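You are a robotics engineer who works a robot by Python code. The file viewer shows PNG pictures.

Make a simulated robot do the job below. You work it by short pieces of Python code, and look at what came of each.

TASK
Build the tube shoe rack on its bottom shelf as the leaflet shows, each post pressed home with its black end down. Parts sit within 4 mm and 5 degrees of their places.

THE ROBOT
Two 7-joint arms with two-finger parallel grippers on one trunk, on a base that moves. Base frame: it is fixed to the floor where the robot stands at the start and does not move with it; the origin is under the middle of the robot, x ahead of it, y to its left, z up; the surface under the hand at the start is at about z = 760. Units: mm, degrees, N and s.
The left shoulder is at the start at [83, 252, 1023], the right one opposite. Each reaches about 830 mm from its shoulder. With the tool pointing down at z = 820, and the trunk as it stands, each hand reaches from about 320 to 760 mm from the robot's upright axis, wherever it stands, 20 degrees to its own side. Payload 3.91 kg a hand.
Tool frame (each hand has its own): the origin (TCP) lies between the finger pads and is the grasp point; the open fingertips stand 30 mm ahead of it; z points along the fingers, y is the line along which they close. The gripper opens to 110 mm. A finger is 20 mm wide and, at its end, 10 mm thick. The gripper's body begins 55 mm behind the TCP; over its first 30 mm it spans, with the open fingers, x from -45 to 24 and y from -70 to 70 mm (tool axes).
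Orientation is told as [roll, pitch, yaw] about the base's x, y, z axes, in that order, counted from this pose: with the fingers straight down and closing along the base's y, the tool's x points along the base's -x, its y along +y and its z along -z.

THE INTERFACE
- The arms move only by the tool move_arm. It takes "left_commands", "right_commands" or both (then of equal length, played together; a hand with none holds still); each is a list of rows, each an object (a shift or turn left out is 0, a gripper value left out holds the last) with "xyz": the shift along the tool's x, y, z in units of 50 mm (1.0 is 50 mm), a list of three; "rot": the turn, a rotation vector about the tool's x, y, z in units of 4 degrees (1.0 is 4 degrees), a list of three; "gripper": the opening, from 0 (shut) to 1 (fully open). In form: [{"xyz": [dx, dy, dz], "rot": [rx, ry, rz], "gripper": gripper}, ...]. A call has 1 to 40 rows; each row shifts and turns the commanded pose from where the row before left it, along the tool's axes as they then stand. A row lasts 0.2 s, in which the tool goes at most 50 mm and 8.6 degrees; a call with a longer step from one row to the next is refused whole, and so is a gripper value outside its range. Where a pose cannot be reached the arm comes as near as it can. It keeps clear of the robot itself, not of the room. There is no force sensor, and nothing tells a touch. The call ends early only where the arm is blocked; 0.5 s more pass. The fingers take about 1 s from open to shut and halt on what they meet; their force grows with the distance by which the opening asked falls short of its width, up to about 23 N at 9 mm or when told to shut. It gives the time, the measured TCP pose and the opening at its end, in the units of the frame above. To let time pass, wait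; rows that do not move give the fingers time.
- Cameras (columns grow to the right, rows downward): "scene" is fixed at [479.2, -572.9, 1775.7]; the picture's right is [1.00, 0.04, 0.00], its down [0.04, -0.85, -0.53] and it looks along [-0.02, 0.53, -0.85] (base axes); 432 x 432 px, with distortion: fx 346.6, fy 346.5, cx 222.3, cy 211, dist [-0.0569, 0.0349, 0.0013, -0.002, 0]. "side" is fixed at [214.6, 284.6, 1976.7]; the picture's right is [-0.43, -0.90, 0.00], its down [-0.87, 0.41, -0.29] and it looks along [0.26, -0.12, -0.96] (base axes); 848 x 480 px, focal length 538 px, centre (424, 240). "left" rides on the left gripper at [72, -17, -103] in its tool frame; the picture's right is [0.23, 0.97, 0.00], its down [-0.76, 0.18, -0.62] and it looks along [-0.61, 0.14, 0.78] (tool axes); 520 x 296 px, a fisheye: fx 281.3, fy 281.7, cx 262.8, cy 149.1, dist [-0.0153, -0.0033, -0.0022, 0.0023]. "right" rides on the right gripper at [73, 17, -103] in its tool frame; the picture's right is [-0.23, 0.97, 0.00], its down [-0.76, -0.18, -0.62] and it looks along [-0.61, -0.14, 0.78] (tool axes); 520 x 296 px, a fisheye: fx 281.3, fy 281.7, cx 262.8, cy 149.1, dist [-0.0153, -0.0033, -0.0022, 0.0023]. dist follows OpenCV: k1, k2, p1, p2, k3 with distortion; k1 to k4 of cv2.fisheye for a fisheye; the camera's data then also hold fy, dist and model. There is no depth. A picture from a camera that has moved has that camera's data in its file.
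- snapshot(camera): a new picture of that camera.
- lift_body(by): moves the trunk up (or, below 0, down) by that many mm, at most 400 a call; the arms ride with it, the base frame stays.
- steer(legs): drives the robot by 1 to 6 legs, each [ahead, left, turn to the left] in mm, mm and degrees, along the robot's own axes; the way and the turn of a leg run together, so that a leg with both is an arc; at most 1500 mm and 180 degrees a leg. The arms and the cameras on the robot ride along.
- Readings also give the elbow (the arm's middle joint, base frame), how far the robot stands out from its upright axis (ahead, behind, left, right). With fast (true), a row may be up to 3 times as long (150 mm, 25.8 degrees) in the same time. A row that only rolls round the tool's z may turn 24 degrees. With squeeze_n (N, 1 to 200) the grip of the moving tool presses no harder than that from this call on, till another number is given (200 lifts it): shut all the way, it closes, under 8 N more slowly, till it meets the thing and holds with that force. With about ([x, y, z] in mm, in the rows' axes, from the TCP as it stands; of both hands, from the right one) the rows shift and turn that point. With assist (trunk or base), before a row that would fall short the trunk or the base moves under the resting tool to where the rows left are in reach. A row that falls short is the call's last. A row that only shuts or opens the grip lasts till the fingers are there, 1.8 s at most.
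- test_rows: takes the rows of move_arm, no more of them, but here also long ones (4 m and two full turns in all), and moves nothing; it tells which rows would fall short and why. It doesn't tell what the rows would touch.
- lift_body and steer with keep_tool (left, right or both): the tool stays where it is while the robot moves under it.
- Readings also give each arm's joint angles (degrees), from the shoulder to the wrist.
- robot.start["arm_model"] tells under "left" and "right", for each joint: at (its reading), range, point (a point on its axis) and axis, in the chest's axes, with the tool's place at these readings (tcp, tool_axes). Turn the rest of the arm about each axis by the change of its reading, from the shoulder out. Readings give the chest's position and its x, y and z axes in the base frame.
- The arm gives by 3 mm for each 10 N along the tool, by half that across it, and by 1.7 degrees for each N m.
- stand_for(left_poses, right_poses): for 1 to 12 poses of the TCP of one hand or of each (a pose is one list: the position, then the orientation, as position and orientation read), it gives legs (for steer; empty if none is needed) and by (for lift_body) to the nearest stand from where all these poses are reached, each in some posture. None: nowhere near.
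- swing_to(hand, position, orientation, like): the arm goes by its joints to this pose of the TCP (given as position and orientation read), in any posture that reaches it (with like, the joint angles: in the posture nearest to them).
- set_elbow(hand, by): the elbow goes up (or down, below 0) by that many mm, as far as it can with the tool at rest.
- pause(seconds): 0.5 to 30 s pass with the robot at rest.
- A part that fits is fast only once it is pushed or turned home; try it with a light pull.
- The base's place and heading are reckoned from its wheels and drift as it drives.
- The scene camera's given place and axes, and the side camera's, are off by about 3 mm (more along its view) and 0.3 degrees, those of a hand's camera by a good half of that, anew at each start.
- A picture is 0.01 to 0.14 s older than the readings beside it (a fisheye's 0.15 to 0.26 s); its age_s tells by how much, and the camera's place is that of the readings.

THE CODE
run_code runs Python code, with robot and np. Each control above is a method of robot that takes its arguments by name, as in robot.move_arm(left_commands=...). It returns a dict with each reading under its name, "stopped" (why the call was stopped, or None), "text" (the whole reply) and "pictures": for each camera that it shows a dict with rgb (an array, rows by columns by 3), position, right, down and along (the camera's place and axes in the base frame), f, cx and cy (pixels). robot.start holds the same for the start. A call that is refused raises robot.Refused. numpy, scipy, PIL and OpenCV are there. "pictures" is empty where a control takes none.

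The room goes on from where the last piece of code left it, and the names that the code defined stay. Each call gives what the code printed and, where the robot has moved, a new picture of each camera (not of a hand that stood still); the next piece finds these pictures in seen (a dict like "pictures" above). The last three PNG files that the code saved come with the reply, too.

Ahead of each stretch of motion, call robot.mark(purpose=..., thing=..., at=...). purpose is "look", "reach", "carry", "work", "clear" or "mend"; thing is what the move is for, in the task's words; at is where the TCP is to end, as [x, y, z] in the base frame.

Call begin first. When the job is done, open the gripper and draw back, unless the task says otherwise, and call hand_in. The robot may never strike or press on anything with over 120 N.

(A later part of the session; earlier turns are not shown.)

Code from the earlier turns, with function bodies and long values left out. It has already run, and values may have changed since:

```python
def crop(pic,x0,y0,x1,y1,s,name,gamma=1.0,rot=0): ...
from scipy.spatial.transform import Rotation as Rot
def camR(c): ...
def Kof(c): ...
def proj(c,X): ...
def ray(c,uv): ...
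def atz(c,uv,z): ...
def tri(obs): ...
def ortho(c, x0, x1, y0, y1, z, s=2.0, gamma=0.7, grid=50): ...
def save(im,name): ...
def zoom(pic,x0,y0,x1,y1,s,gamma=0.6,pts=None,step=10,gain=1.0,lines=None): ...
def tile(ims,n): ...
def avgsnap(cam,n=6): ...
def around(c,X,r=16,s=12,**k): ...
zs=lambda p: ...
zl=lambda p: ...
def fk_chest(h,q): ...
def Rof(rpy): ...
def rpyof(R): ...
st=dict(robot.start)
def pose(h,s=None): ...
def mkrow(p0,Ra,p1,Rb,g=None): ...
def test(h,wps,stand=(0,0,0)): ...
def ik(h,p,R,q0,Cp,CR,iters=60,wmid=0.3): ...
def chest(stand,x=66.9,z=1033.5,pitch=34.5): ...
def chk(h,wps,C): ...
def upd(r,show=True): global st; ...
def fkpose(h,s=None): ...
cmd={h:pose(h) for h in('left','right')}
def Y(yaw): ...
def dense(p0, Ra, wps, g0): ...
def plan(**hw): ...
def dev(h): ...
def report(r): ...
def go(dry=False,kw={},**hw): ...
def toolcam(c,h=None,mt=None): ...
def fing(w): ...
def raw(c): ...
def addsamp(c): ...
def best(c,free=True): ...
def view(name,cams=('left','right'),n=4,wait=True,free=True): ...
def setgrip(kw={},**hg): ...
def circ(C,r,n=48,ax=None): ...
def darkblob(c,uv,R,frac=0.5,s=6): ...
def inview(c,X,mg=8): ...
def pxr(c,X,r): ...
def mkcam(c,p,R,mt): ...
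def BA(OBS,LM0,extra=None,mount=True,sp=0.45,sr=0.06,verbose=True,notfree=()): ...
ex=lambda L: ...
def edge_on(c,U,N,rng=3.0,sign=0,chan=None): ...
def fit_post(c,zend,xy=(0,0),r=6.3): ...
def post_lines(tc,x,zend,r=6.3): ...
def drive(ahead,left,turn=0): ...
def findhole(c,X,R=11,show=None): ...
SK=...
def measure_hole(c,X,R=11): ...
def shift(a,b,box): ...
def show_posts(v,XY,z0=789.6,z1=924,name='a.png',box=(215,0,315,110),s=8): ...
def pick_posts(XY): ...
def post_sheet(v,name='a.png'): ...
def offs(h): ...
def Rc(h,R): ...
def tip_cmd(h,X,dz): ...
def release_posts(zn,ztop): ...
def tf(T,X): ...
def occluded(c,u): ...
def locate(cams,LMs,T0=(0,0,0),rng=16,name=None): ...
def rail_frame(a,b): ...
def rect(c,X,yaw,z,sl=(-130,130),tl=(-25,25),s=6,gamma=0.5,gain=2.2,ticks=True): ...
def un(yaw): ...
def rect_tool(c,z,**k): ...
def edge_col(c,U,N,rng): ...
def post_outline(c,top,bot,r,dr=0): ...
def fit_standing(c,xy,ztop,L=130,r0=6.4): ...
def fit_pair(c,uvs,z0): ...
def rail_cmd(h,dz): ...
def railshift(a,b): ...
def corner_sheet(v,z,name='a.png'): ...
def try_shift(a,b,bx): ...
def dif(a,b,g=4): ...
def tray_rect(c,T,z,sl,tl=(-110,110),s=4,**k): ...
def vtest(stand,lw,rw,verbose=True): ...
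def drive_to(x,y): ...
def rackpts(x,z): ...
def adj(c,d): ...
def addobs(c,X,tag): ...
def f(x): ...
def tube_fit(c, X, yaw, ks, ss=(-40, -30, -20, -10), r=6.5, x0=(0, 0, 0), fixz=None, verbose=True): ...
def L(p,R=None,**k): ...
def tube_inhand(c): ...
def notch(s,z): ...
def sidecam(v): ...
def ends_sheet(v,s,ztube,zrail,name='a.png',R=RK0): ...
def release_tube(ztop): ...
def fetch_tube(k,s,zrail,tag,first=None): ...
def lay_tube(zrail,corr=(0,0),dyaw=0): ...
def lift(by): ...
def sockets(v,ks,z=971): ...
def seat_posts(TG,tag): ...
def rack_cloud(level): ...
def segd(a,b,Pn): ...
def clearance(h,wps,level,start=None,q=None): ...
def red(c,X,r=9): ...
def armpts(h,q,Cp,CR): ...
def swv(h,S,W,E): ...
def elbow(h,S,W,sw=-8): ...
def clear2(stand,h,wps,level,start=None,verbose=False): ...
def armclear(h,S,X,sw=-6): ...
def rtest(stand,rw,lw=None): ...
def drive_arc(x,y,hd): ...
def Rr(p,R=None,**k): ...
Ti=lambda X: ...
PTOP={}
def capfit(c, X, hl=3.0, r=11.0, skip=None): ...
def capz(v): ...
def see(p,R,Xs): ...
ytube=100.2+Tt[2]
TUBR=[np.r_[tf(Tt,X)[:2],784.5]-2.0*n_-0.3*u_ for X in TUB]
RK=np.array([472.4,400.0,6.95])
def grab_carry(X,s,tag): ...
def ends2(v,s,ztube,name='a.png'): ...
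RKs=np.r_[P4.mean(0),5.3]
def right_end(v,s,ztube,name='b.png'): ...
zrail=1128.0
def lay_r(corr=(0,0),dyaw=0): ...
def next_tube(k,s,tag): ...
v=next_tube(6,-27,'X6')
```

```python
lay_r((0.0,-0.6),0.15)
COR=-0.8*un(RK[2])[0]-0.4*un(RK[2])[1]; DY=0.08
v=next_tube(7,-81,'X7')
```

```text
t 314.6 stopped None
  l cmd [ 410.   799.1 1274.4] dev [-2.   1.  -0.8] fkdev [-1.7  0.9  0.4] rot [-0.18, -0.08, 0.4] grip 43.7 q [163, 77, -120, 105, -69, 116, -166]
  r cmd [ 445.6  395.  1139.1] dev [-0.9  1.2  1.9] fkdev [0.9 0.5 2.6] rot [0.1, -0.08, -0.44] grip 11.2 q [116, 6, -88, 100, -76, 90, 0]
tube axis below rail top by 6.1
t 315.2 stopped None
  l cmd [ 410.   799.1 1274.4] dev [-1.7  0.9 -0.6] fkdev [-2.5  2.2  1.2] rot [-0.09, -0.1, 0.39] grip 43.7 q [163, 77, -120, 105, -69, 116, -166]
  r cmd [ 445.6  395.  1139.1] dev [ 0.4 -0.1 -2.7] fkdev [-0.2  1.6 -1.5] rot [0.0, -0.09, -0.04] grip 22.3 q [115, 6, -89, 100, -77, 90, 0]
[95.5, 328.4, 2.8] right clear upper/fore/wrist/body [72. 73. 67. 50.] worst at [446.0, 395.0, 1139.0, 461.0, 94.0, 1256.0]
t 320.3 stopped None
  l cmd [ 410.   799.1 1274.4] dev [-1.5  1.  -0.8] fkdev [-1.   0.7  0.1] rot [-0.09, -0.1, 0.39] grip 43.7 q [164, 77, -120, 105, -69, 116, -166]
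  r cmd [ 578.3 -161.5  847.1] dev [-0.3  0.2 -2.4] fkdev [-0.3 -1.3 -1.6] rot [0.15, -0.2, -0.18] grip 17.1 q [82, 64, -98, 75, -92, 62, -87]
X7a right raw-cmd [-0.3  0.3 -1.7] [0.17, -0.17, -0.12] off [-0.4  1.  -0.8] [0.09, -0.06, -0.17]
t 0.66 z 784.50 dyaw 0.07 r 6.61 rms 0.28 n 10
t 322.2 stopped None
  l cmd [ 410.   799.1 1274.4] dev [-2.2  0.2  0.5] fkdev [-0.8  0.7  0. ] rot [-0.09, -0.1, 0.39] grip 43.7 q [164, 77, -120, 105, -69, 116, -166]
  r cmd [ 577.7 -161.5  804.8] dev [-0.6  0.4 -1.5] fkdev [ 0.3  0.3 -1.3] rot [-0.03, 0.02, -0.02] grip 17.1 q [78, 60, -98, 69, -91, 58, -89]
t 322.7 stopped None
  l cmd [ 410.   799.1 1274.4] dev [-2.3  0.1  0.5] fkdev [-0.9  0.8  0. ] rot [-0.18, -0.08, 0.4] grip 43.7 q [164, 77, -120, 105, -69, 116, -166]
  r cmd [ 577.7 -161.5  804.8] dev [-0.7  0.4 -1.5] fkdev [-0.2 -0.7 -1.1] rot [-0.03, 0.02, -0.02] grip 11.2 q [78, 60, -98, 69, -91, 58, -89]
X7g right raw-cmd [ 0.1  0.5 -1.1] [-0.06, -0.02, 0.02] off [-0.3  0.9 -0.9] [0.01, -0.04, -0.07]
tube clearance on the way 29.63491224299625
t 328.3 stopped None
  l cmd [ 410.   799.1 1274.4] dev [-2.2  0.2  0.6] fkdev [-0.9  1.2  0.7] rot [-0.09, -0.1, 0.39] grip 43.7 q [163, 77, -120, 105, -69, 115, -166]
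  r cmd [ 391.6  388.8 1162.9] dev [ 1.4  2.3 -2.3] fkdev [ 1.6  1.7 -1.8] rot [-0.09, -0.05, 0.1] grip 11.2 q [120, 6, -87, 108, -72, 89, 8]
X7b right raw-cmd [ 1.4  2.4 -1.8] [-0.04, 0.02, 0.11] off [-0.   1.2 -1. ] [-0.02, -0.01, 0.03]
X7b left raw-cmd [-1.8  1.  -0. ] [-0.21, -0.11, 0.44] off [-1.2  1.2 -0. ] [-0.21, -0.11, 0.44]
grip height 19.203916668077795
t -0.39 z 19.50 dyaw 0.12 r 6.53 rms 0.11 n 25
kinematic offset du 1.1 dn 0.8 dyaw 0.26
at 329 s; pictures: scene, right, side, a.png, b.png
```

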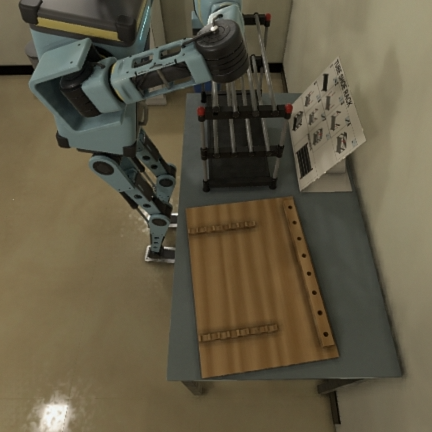

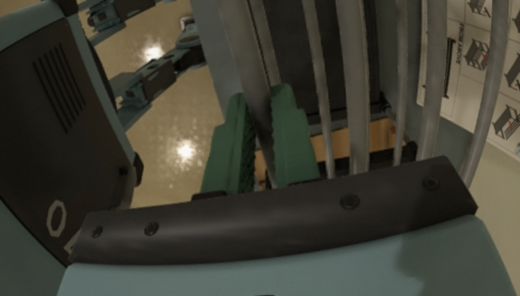

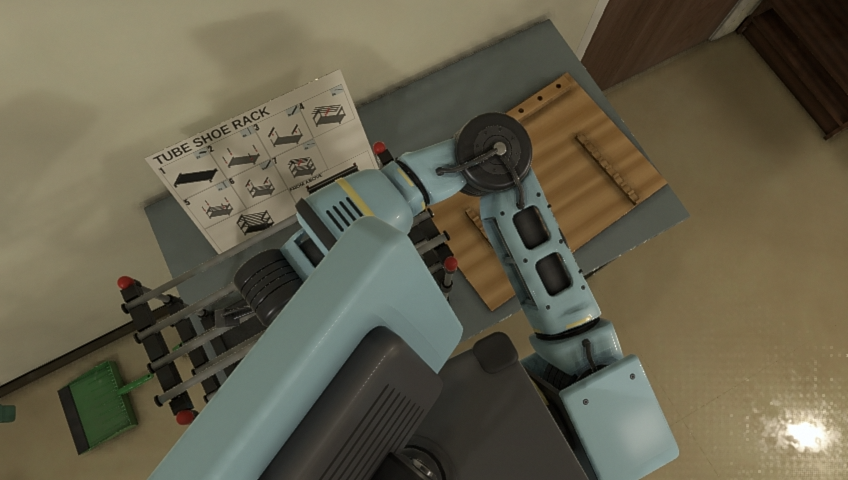

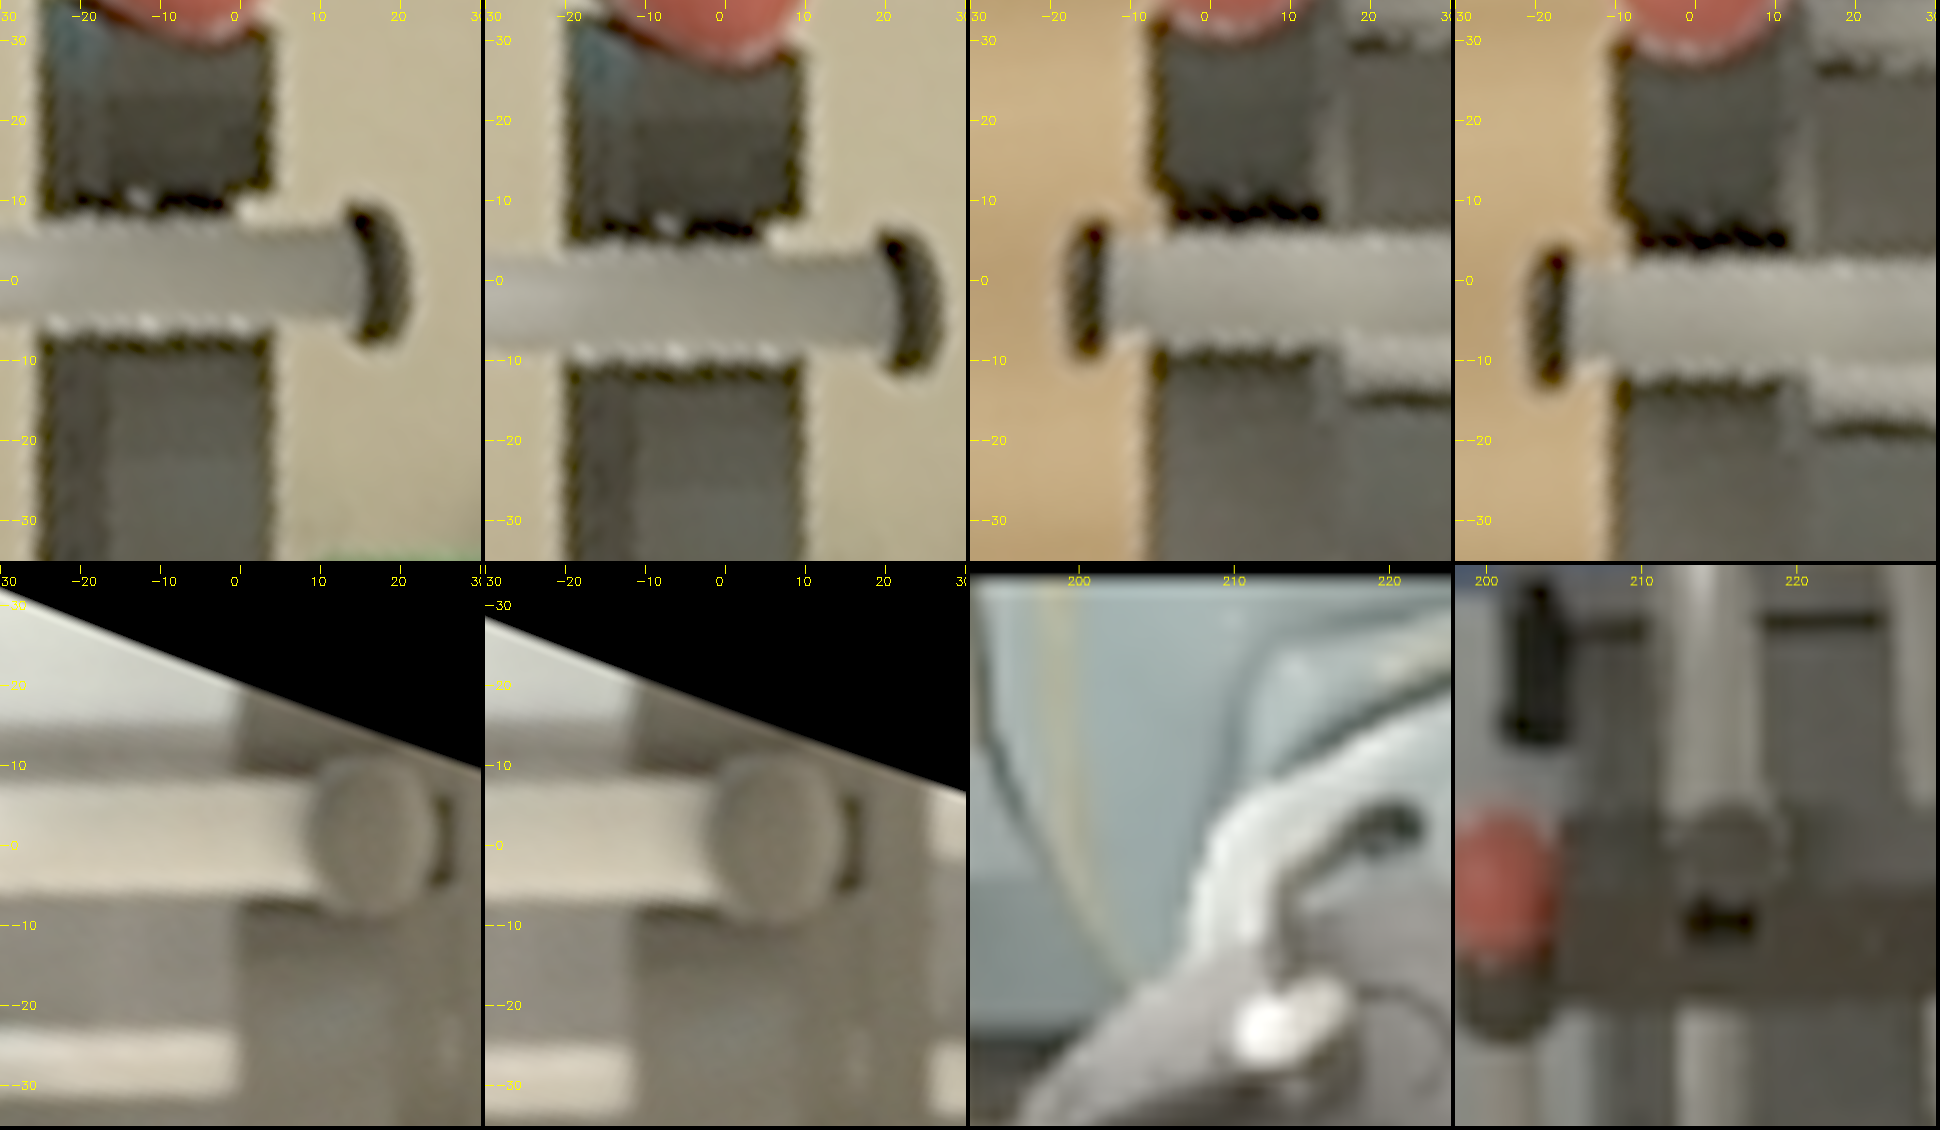

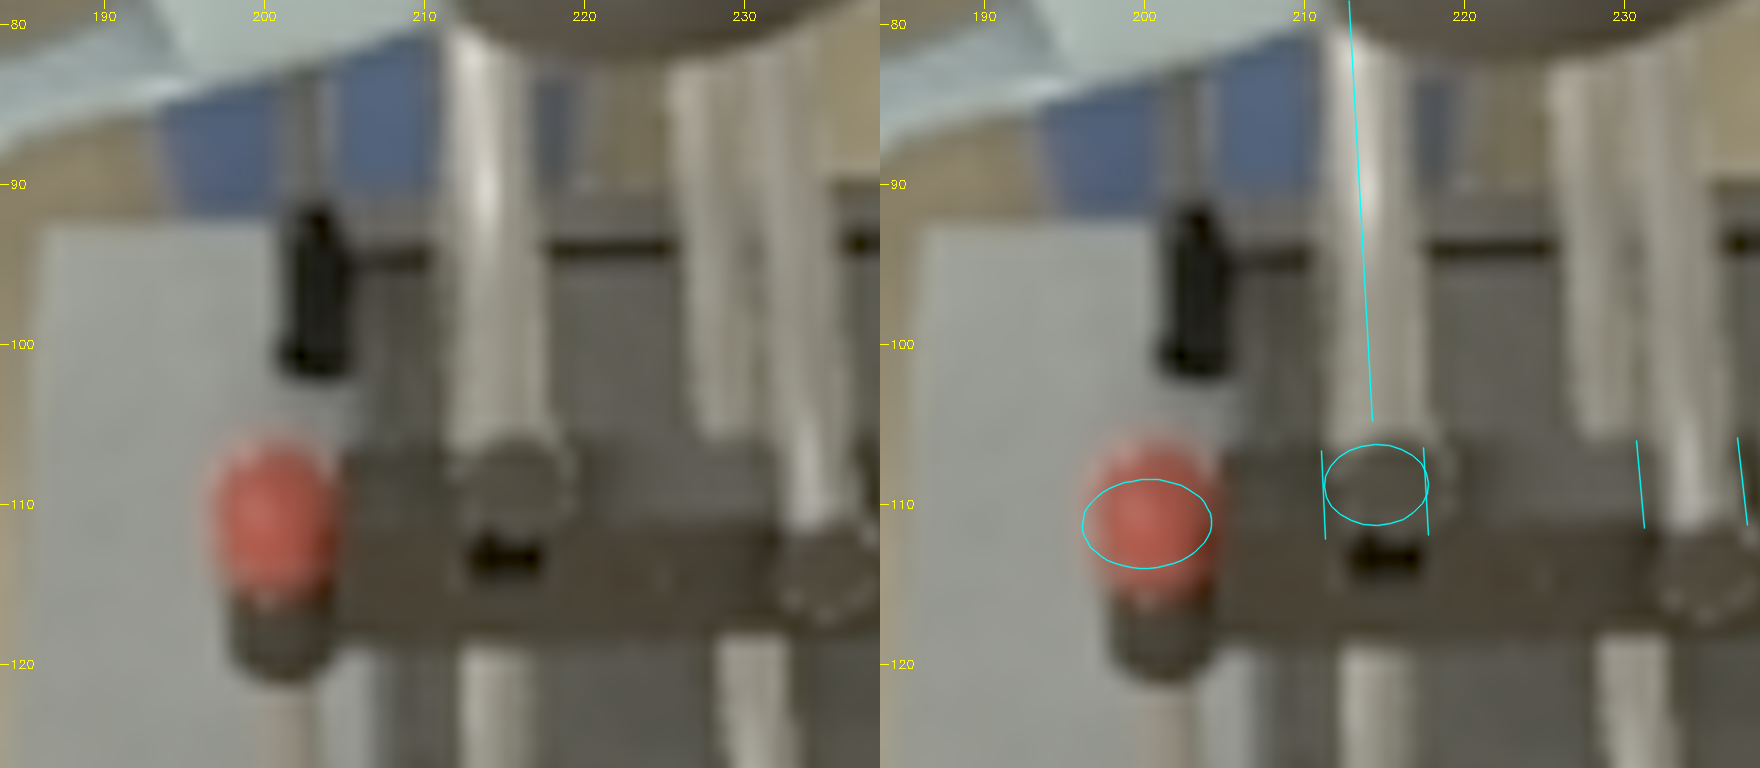

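```python
lay_r((-0.1,-0.4),-0.18)
p=cmd['right'][0]+offs('right')[0]
robot.mark(purpose='clear',thing='tube',at=[260.,60.,1230.])
setgrip(right=0.2)
wr=[Rr([p[0],p[1],1215],v=140,r=35,g=0.24),Rr([440,70,1230],-55,v=220,g=1.0)]
clear2(st['robot x, y, heading'],'right',wr,4)
go(right=wr)
drive(-180,0)
v=view('Z1',cams=('left','right','side','scene'),n=8)
```

```text
t 330.1 stopped None
  l cmd [ 410.   799.1 1274.4] dev [-2.8 -0.   0.7] fkdev [-2.3  1.5 -0.3] rot [-0.09, -0.1, 0.39] grip 43.7 q [163, 77, -120, 105, -69, 115, -166]
  r cmd [ 391.5  388.4 1139.5] dev [0.9 0.9 3.4] fkdev [1.  1.4 1. ] rot [-0.08, -0.15, -0.32] grip 11.2 q [118, 6, -89, 109, -74, 87, 9]
tube axis below rail top by 5.8
t 330.9 stopped None
  l cmd [ 410.   799.1 1274.4] dev [-2.5 -0.   0.8] fkdev [-2.   1.3 -0. ] rot [-0.09, -0.1, 0.39] grip 43.7 q [163, 77, -120, 105, -69, 115, -166]
  r cmd [ 391.5  388.4 1139.5] dev [ 0.9  1.3 -2.4] fkdev [ 0.6  1.4 -3.5] rot [-0.08, -0.15, -0.32] grip 22.3 q [118, 6, -89, 110, -74, 87, 9]
[95.5, 328.4, 2.8] right clear upper/fore/wrist/body [70. 72. 68. 51.] worst at [392.0, 388.0, 1140.0, 461.0, 97.0, 1255.0]
t 333.9 stopped None
  l cmd [ 410.   799.1 1274.4] dev [-2.2  0.3  0.4] fkdev [-1.9  1.1  0.8] rot [-0.18, -0.08, 0.4] grip 43.7 q [164, 77, -120, 105, -69, 116, -166]
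  r cmd [ 440.    68.8 1231. ] dev [-1.9  1.3 -1.4] fkdev [-1.4  1.9 -2.2] rot [-0.18, -0.12, 0.03] grip 108.6 q [119, 60, -75, 124, -65, 110, -54]
base [-80.9 318.4   2.7]
t 336.0 stopped None
  l cmd [ 234.3  792.2 1274.3] dev [-0.4 -0.7  0.8] fkdev [-0.7 -0.1  0.7] rot [0.05, 0.13, -0.01] grip 43.7 q [164, 77, -120, 105, -69, 116, -166]
  r cmd [ 263.8   61.9 1230. ] dev [ 0.2  0.8 -1.1] fkdev [-0.4  0.2 -1.2] rot [-0.22, -0.03, -0.07] grip 108.6 q [119, 60, -75, 124, -65, 110, -54]
Z1 left raw-cmd [-1.4  0.9  1.1] [-0.01, -0.04, -0.02] off [-0.5  0.3  0.4] [-0.01, -0.03, -0.01]
Z1 right raw-cmd [-1.5  1.3 -0. ] [-0.19, -0.1, -0.02] off [-0.6  0.5 -0. ] [-0.11, -0.06, -0.01]
at 336 s; pictures: scene, right, left, side
```

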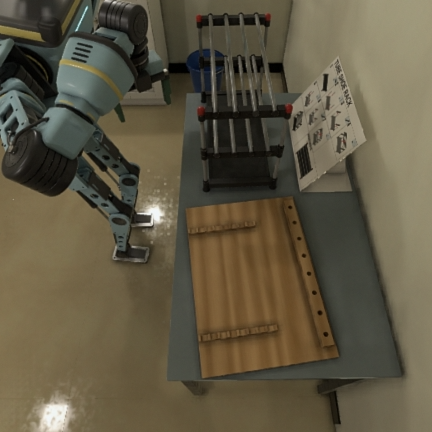

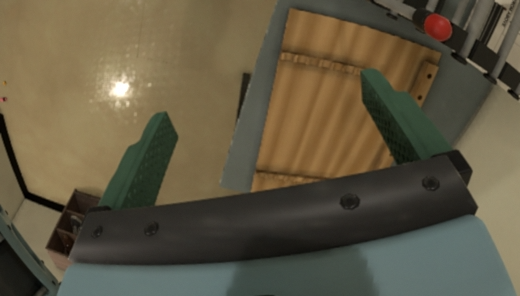

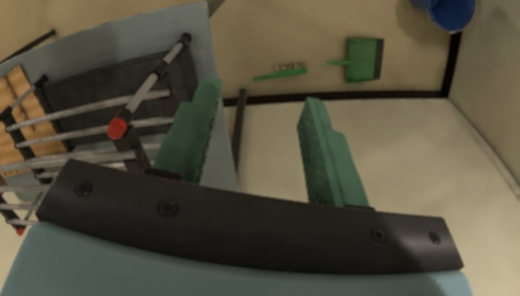

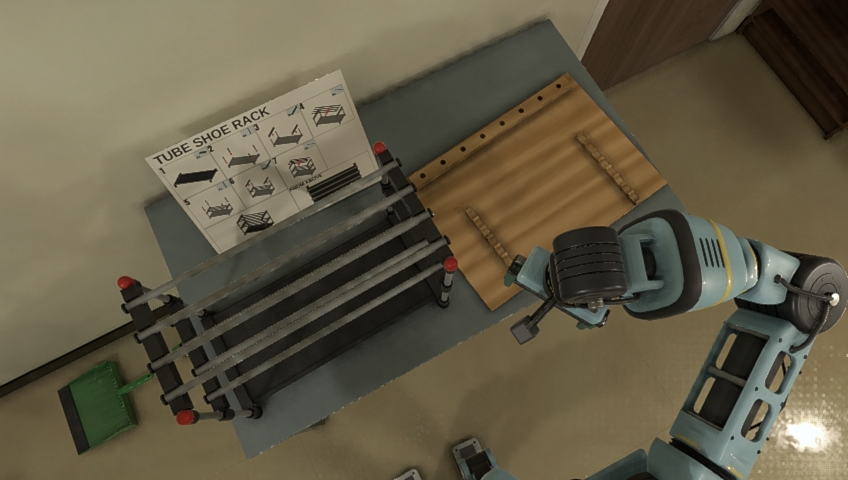

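```python
c=sidecam(v); u,n=un(RKs[2]); ims=[]
for z in (zrail-5,964-5):
    for sg in(1,-1):
        ims.append(rect(c,np.r_[RKs[:2],0]+sg*235*n,RKs[2],z,sl=(-140,140),tl=(-30,30),s=6,gain=1.5))
save(tile(ims,1),'a.png')
for k in PTOP:
    X=np.r_[PTOP[k],1122]; a=red(c,X,12); b=red(v['scene'],X,9); Xt,e=tri([(c,a[0]),(v['scene'],b[0])]); print(k,np.round(Xt,1),'post',np.round(PTOP[k],1),'start socket',np.round(SK[k],1))
sc8=dict(v['scene']); sc8['rgb']=avgsnap('scene',16)['rgb']
save(np.hstack([zoom(sc8,185,0,310,200,6,0.6,gain=1.3),zoom(dict(rgb=robot.start['pictures']['scene']['rgb']),185,0,310,200,6,0.6,gain=1.3)]),'b.png')
s0_=robot.start['pictures']['side']
for nm,box in (('leaflet',(140,140,260,230)),('tray',(560,70,670,200)),('dustpan',(55,355,125,460)),('table',(620,170,700,250))): print(nm,try_shift(s0_,v['side'],box))
save(zoom(v['side'],110,130,470,440,4.5,0.7,gain=1.2),'c.png')
```

```text
FL [ 585.3  643.1 1124. ] post [584.4 643. ] start socket [584.  643.3 808. ]
NL [ 346.2  621.9 1122.7] post [344.2 622.9] start socket [345.1 620.1 808. ]
FR [ 629.   176.1 1121.8] post [626.2 176.5] start socket [629.3 175.5 808. ]
NR [ 388.7  154.2 1122.1] post [387.3 154.7] start socket [390.4 152.3 808. ]
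leaflet ([-0.01, 0.02], 0.96)
tray fail
dustpan ([-0.03, -0.06], 0.996)
table fail
at 336 s; pictures: a.png, b.png, c.png
```

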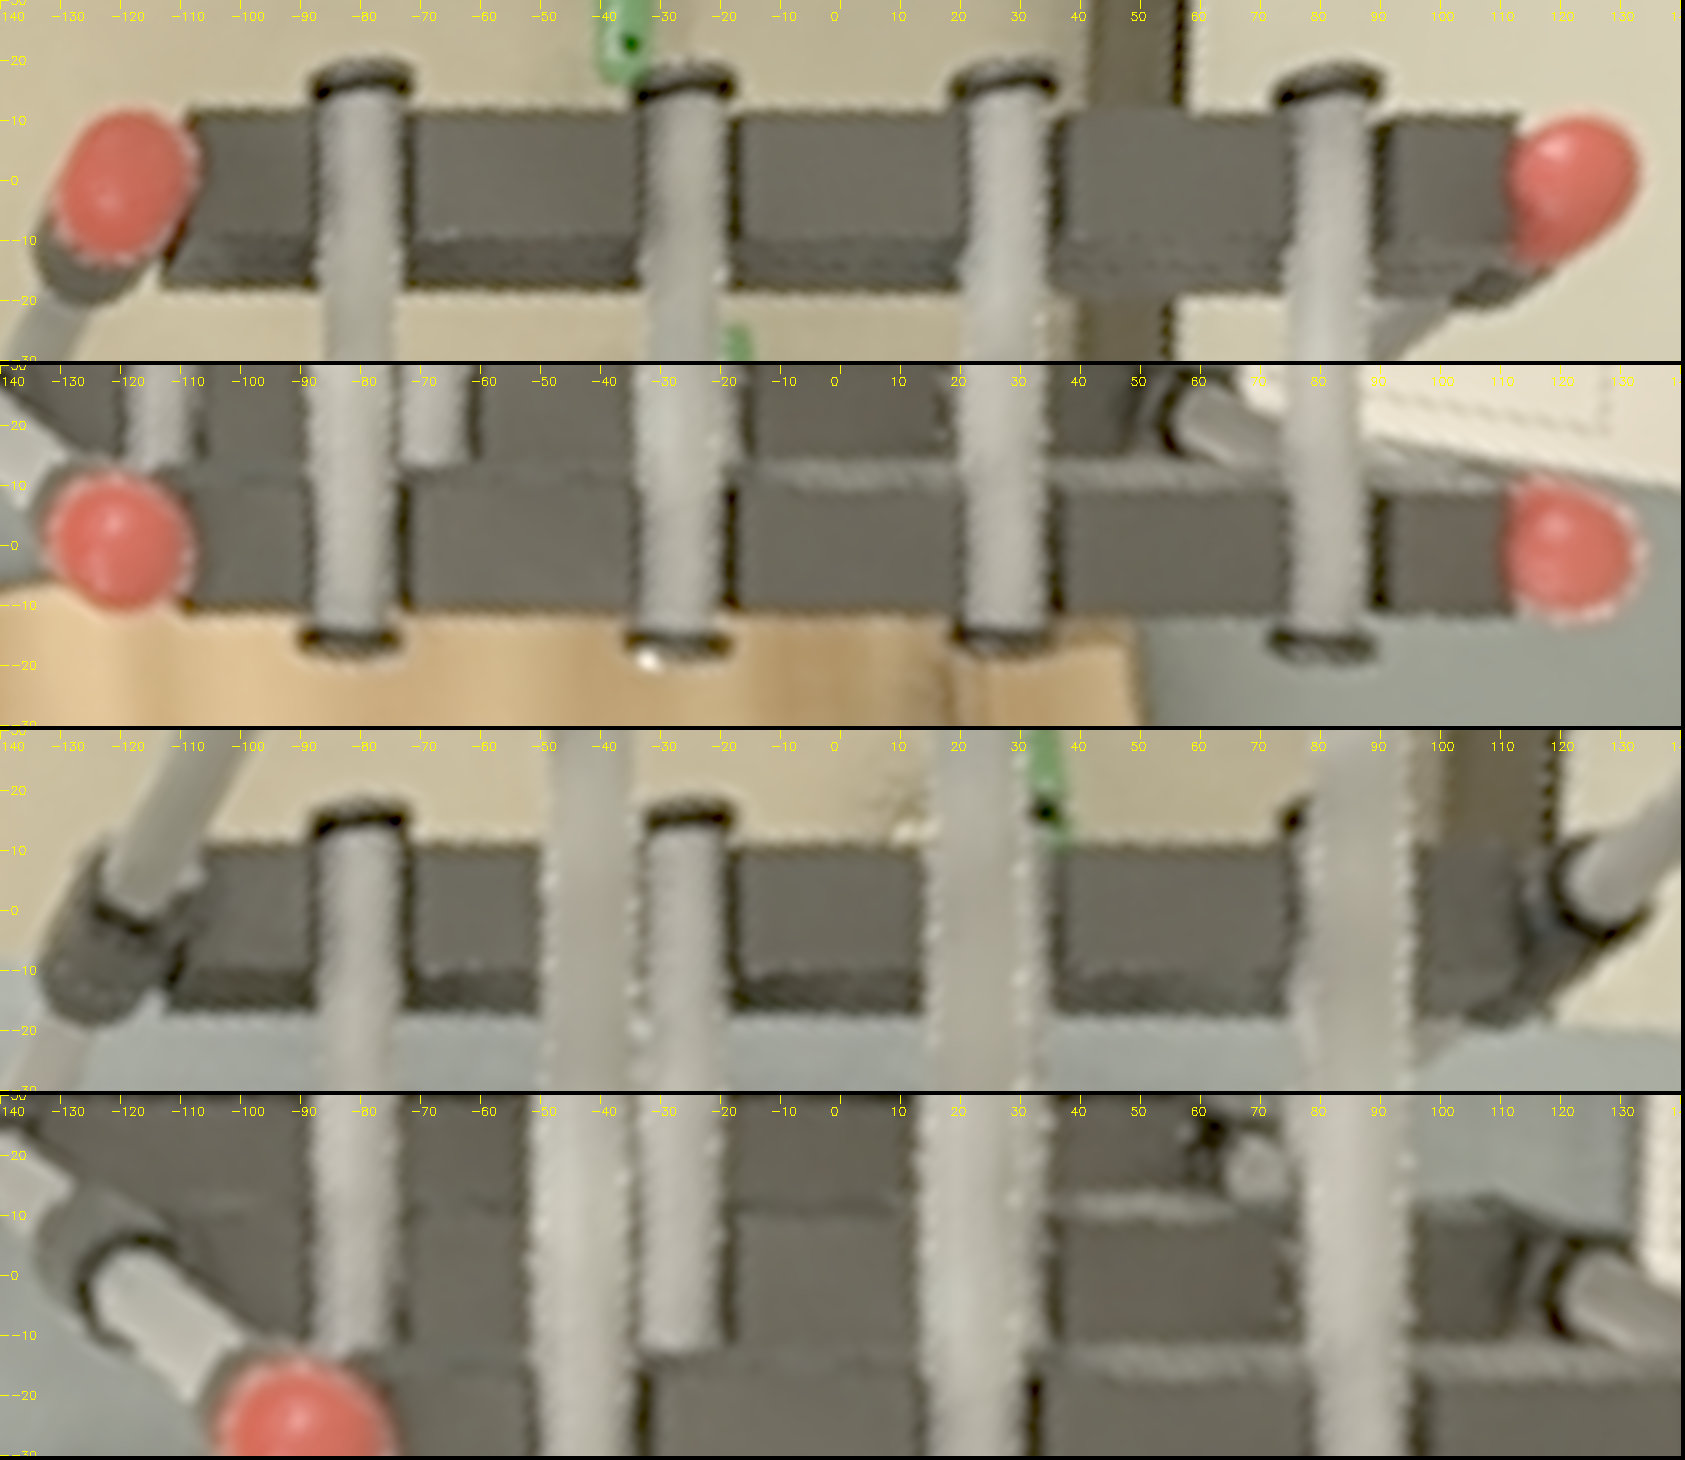

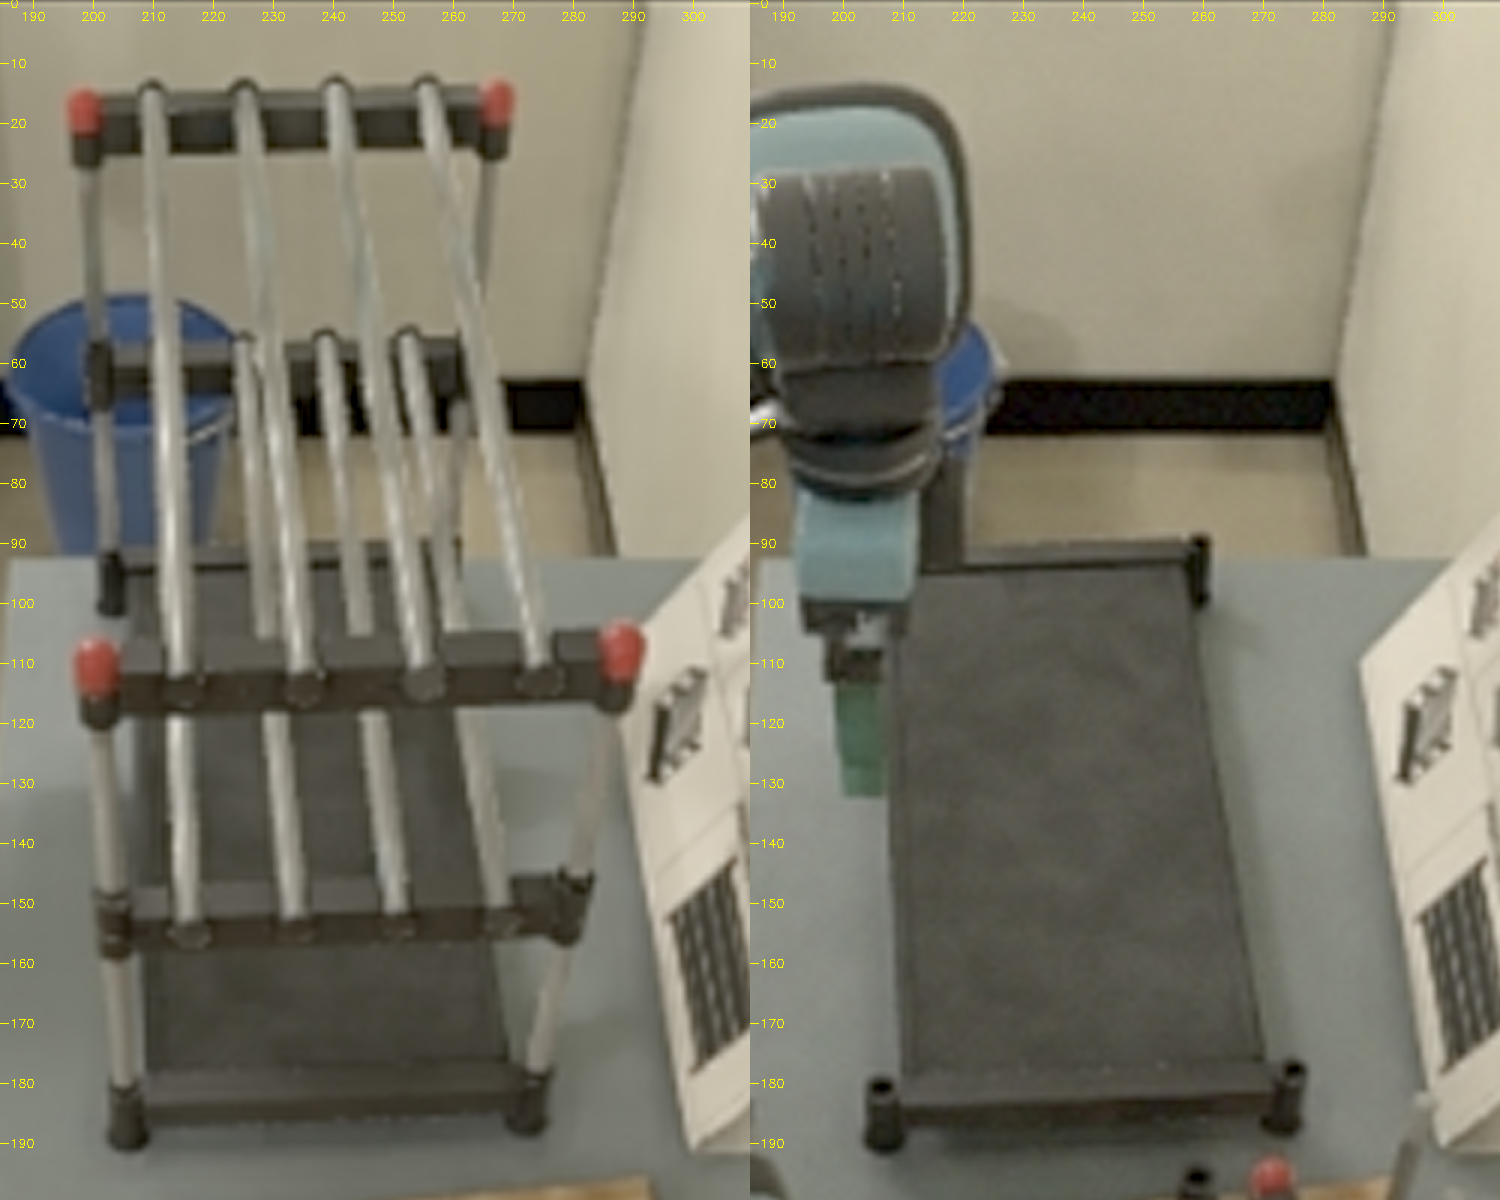

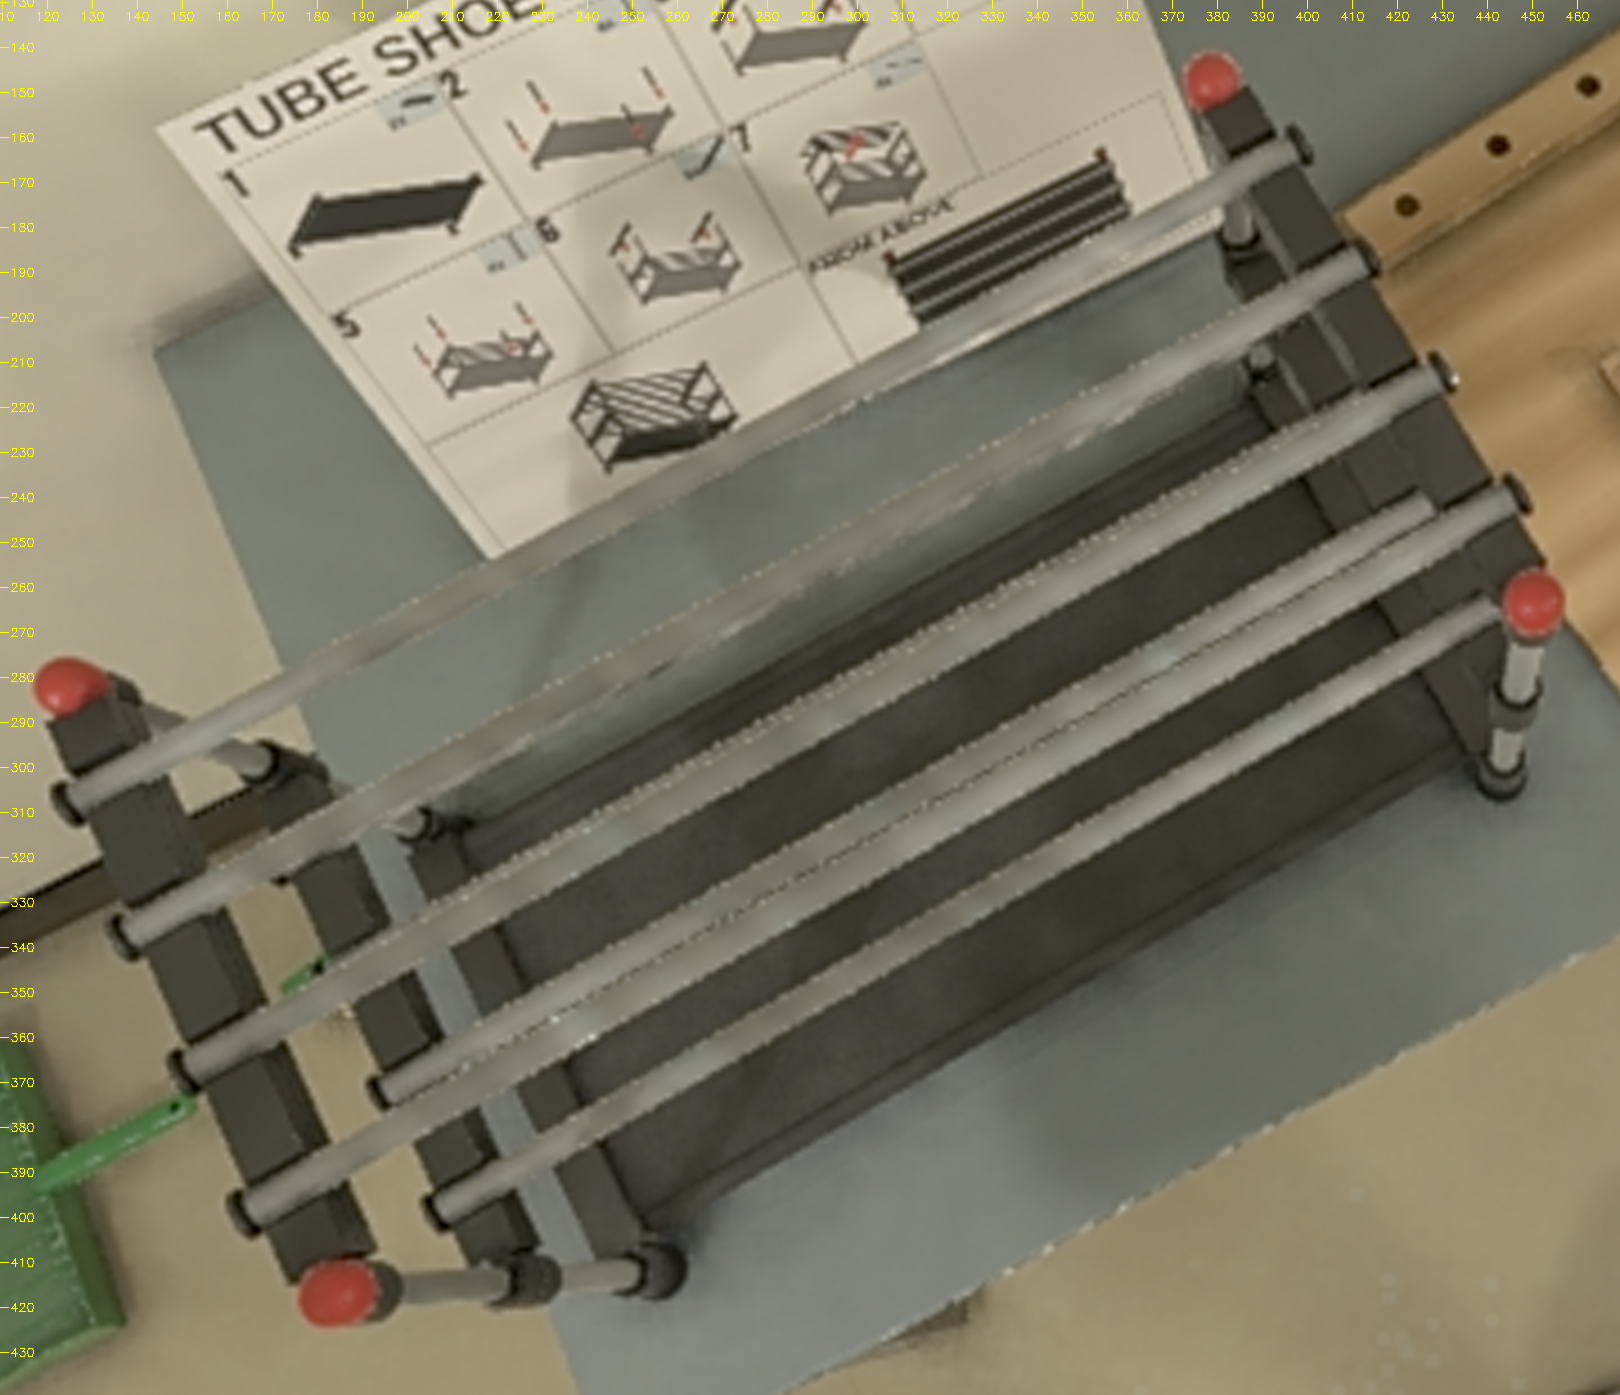

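```python
s1_=robot.start['pictures']['scene']
for nm,box in (('tray far corner',(325,345,348,366)),('table corner',(385,360,415,395)),('tray near corner',(194,362,220,384)),('shelf foot',(200,183,280,192))): print(nm,try_shift(s1_,v['scene'],box))
save(np.hstack([zoom(s1_,160,170,420,410,3,0.7),zoom(v['scene'],160,170,420,410,3,0.7)]),'a.png')
```

```text
tray far corner ([0.12, -0.05], 0.941)
table corner ([0.04, -0.72], 0.993)
tray near corner fail
shelf foot ([-0.59, -1.06], 0.909)
at 336 s; pictures: a.png
```

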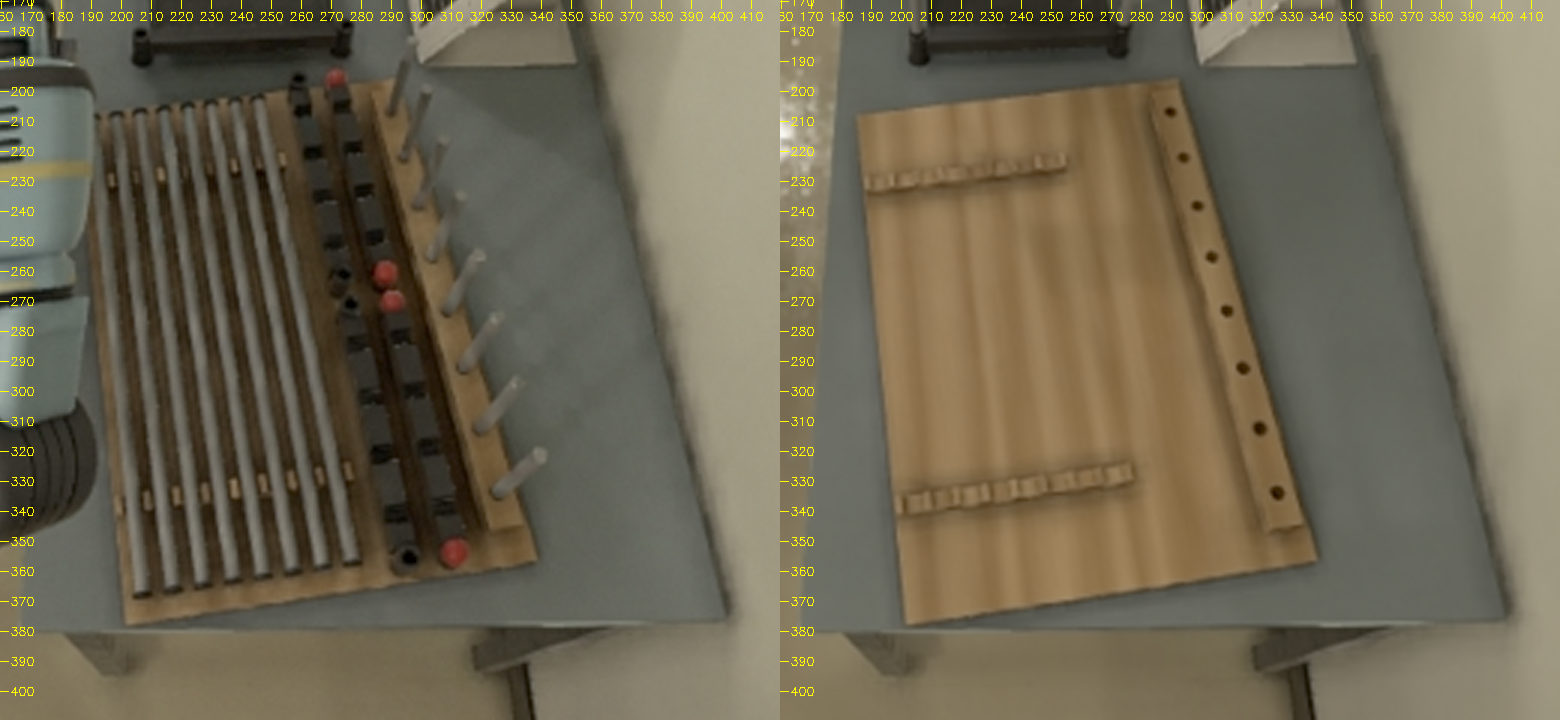

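Request:
hand_in()

```text
Handed in.
```

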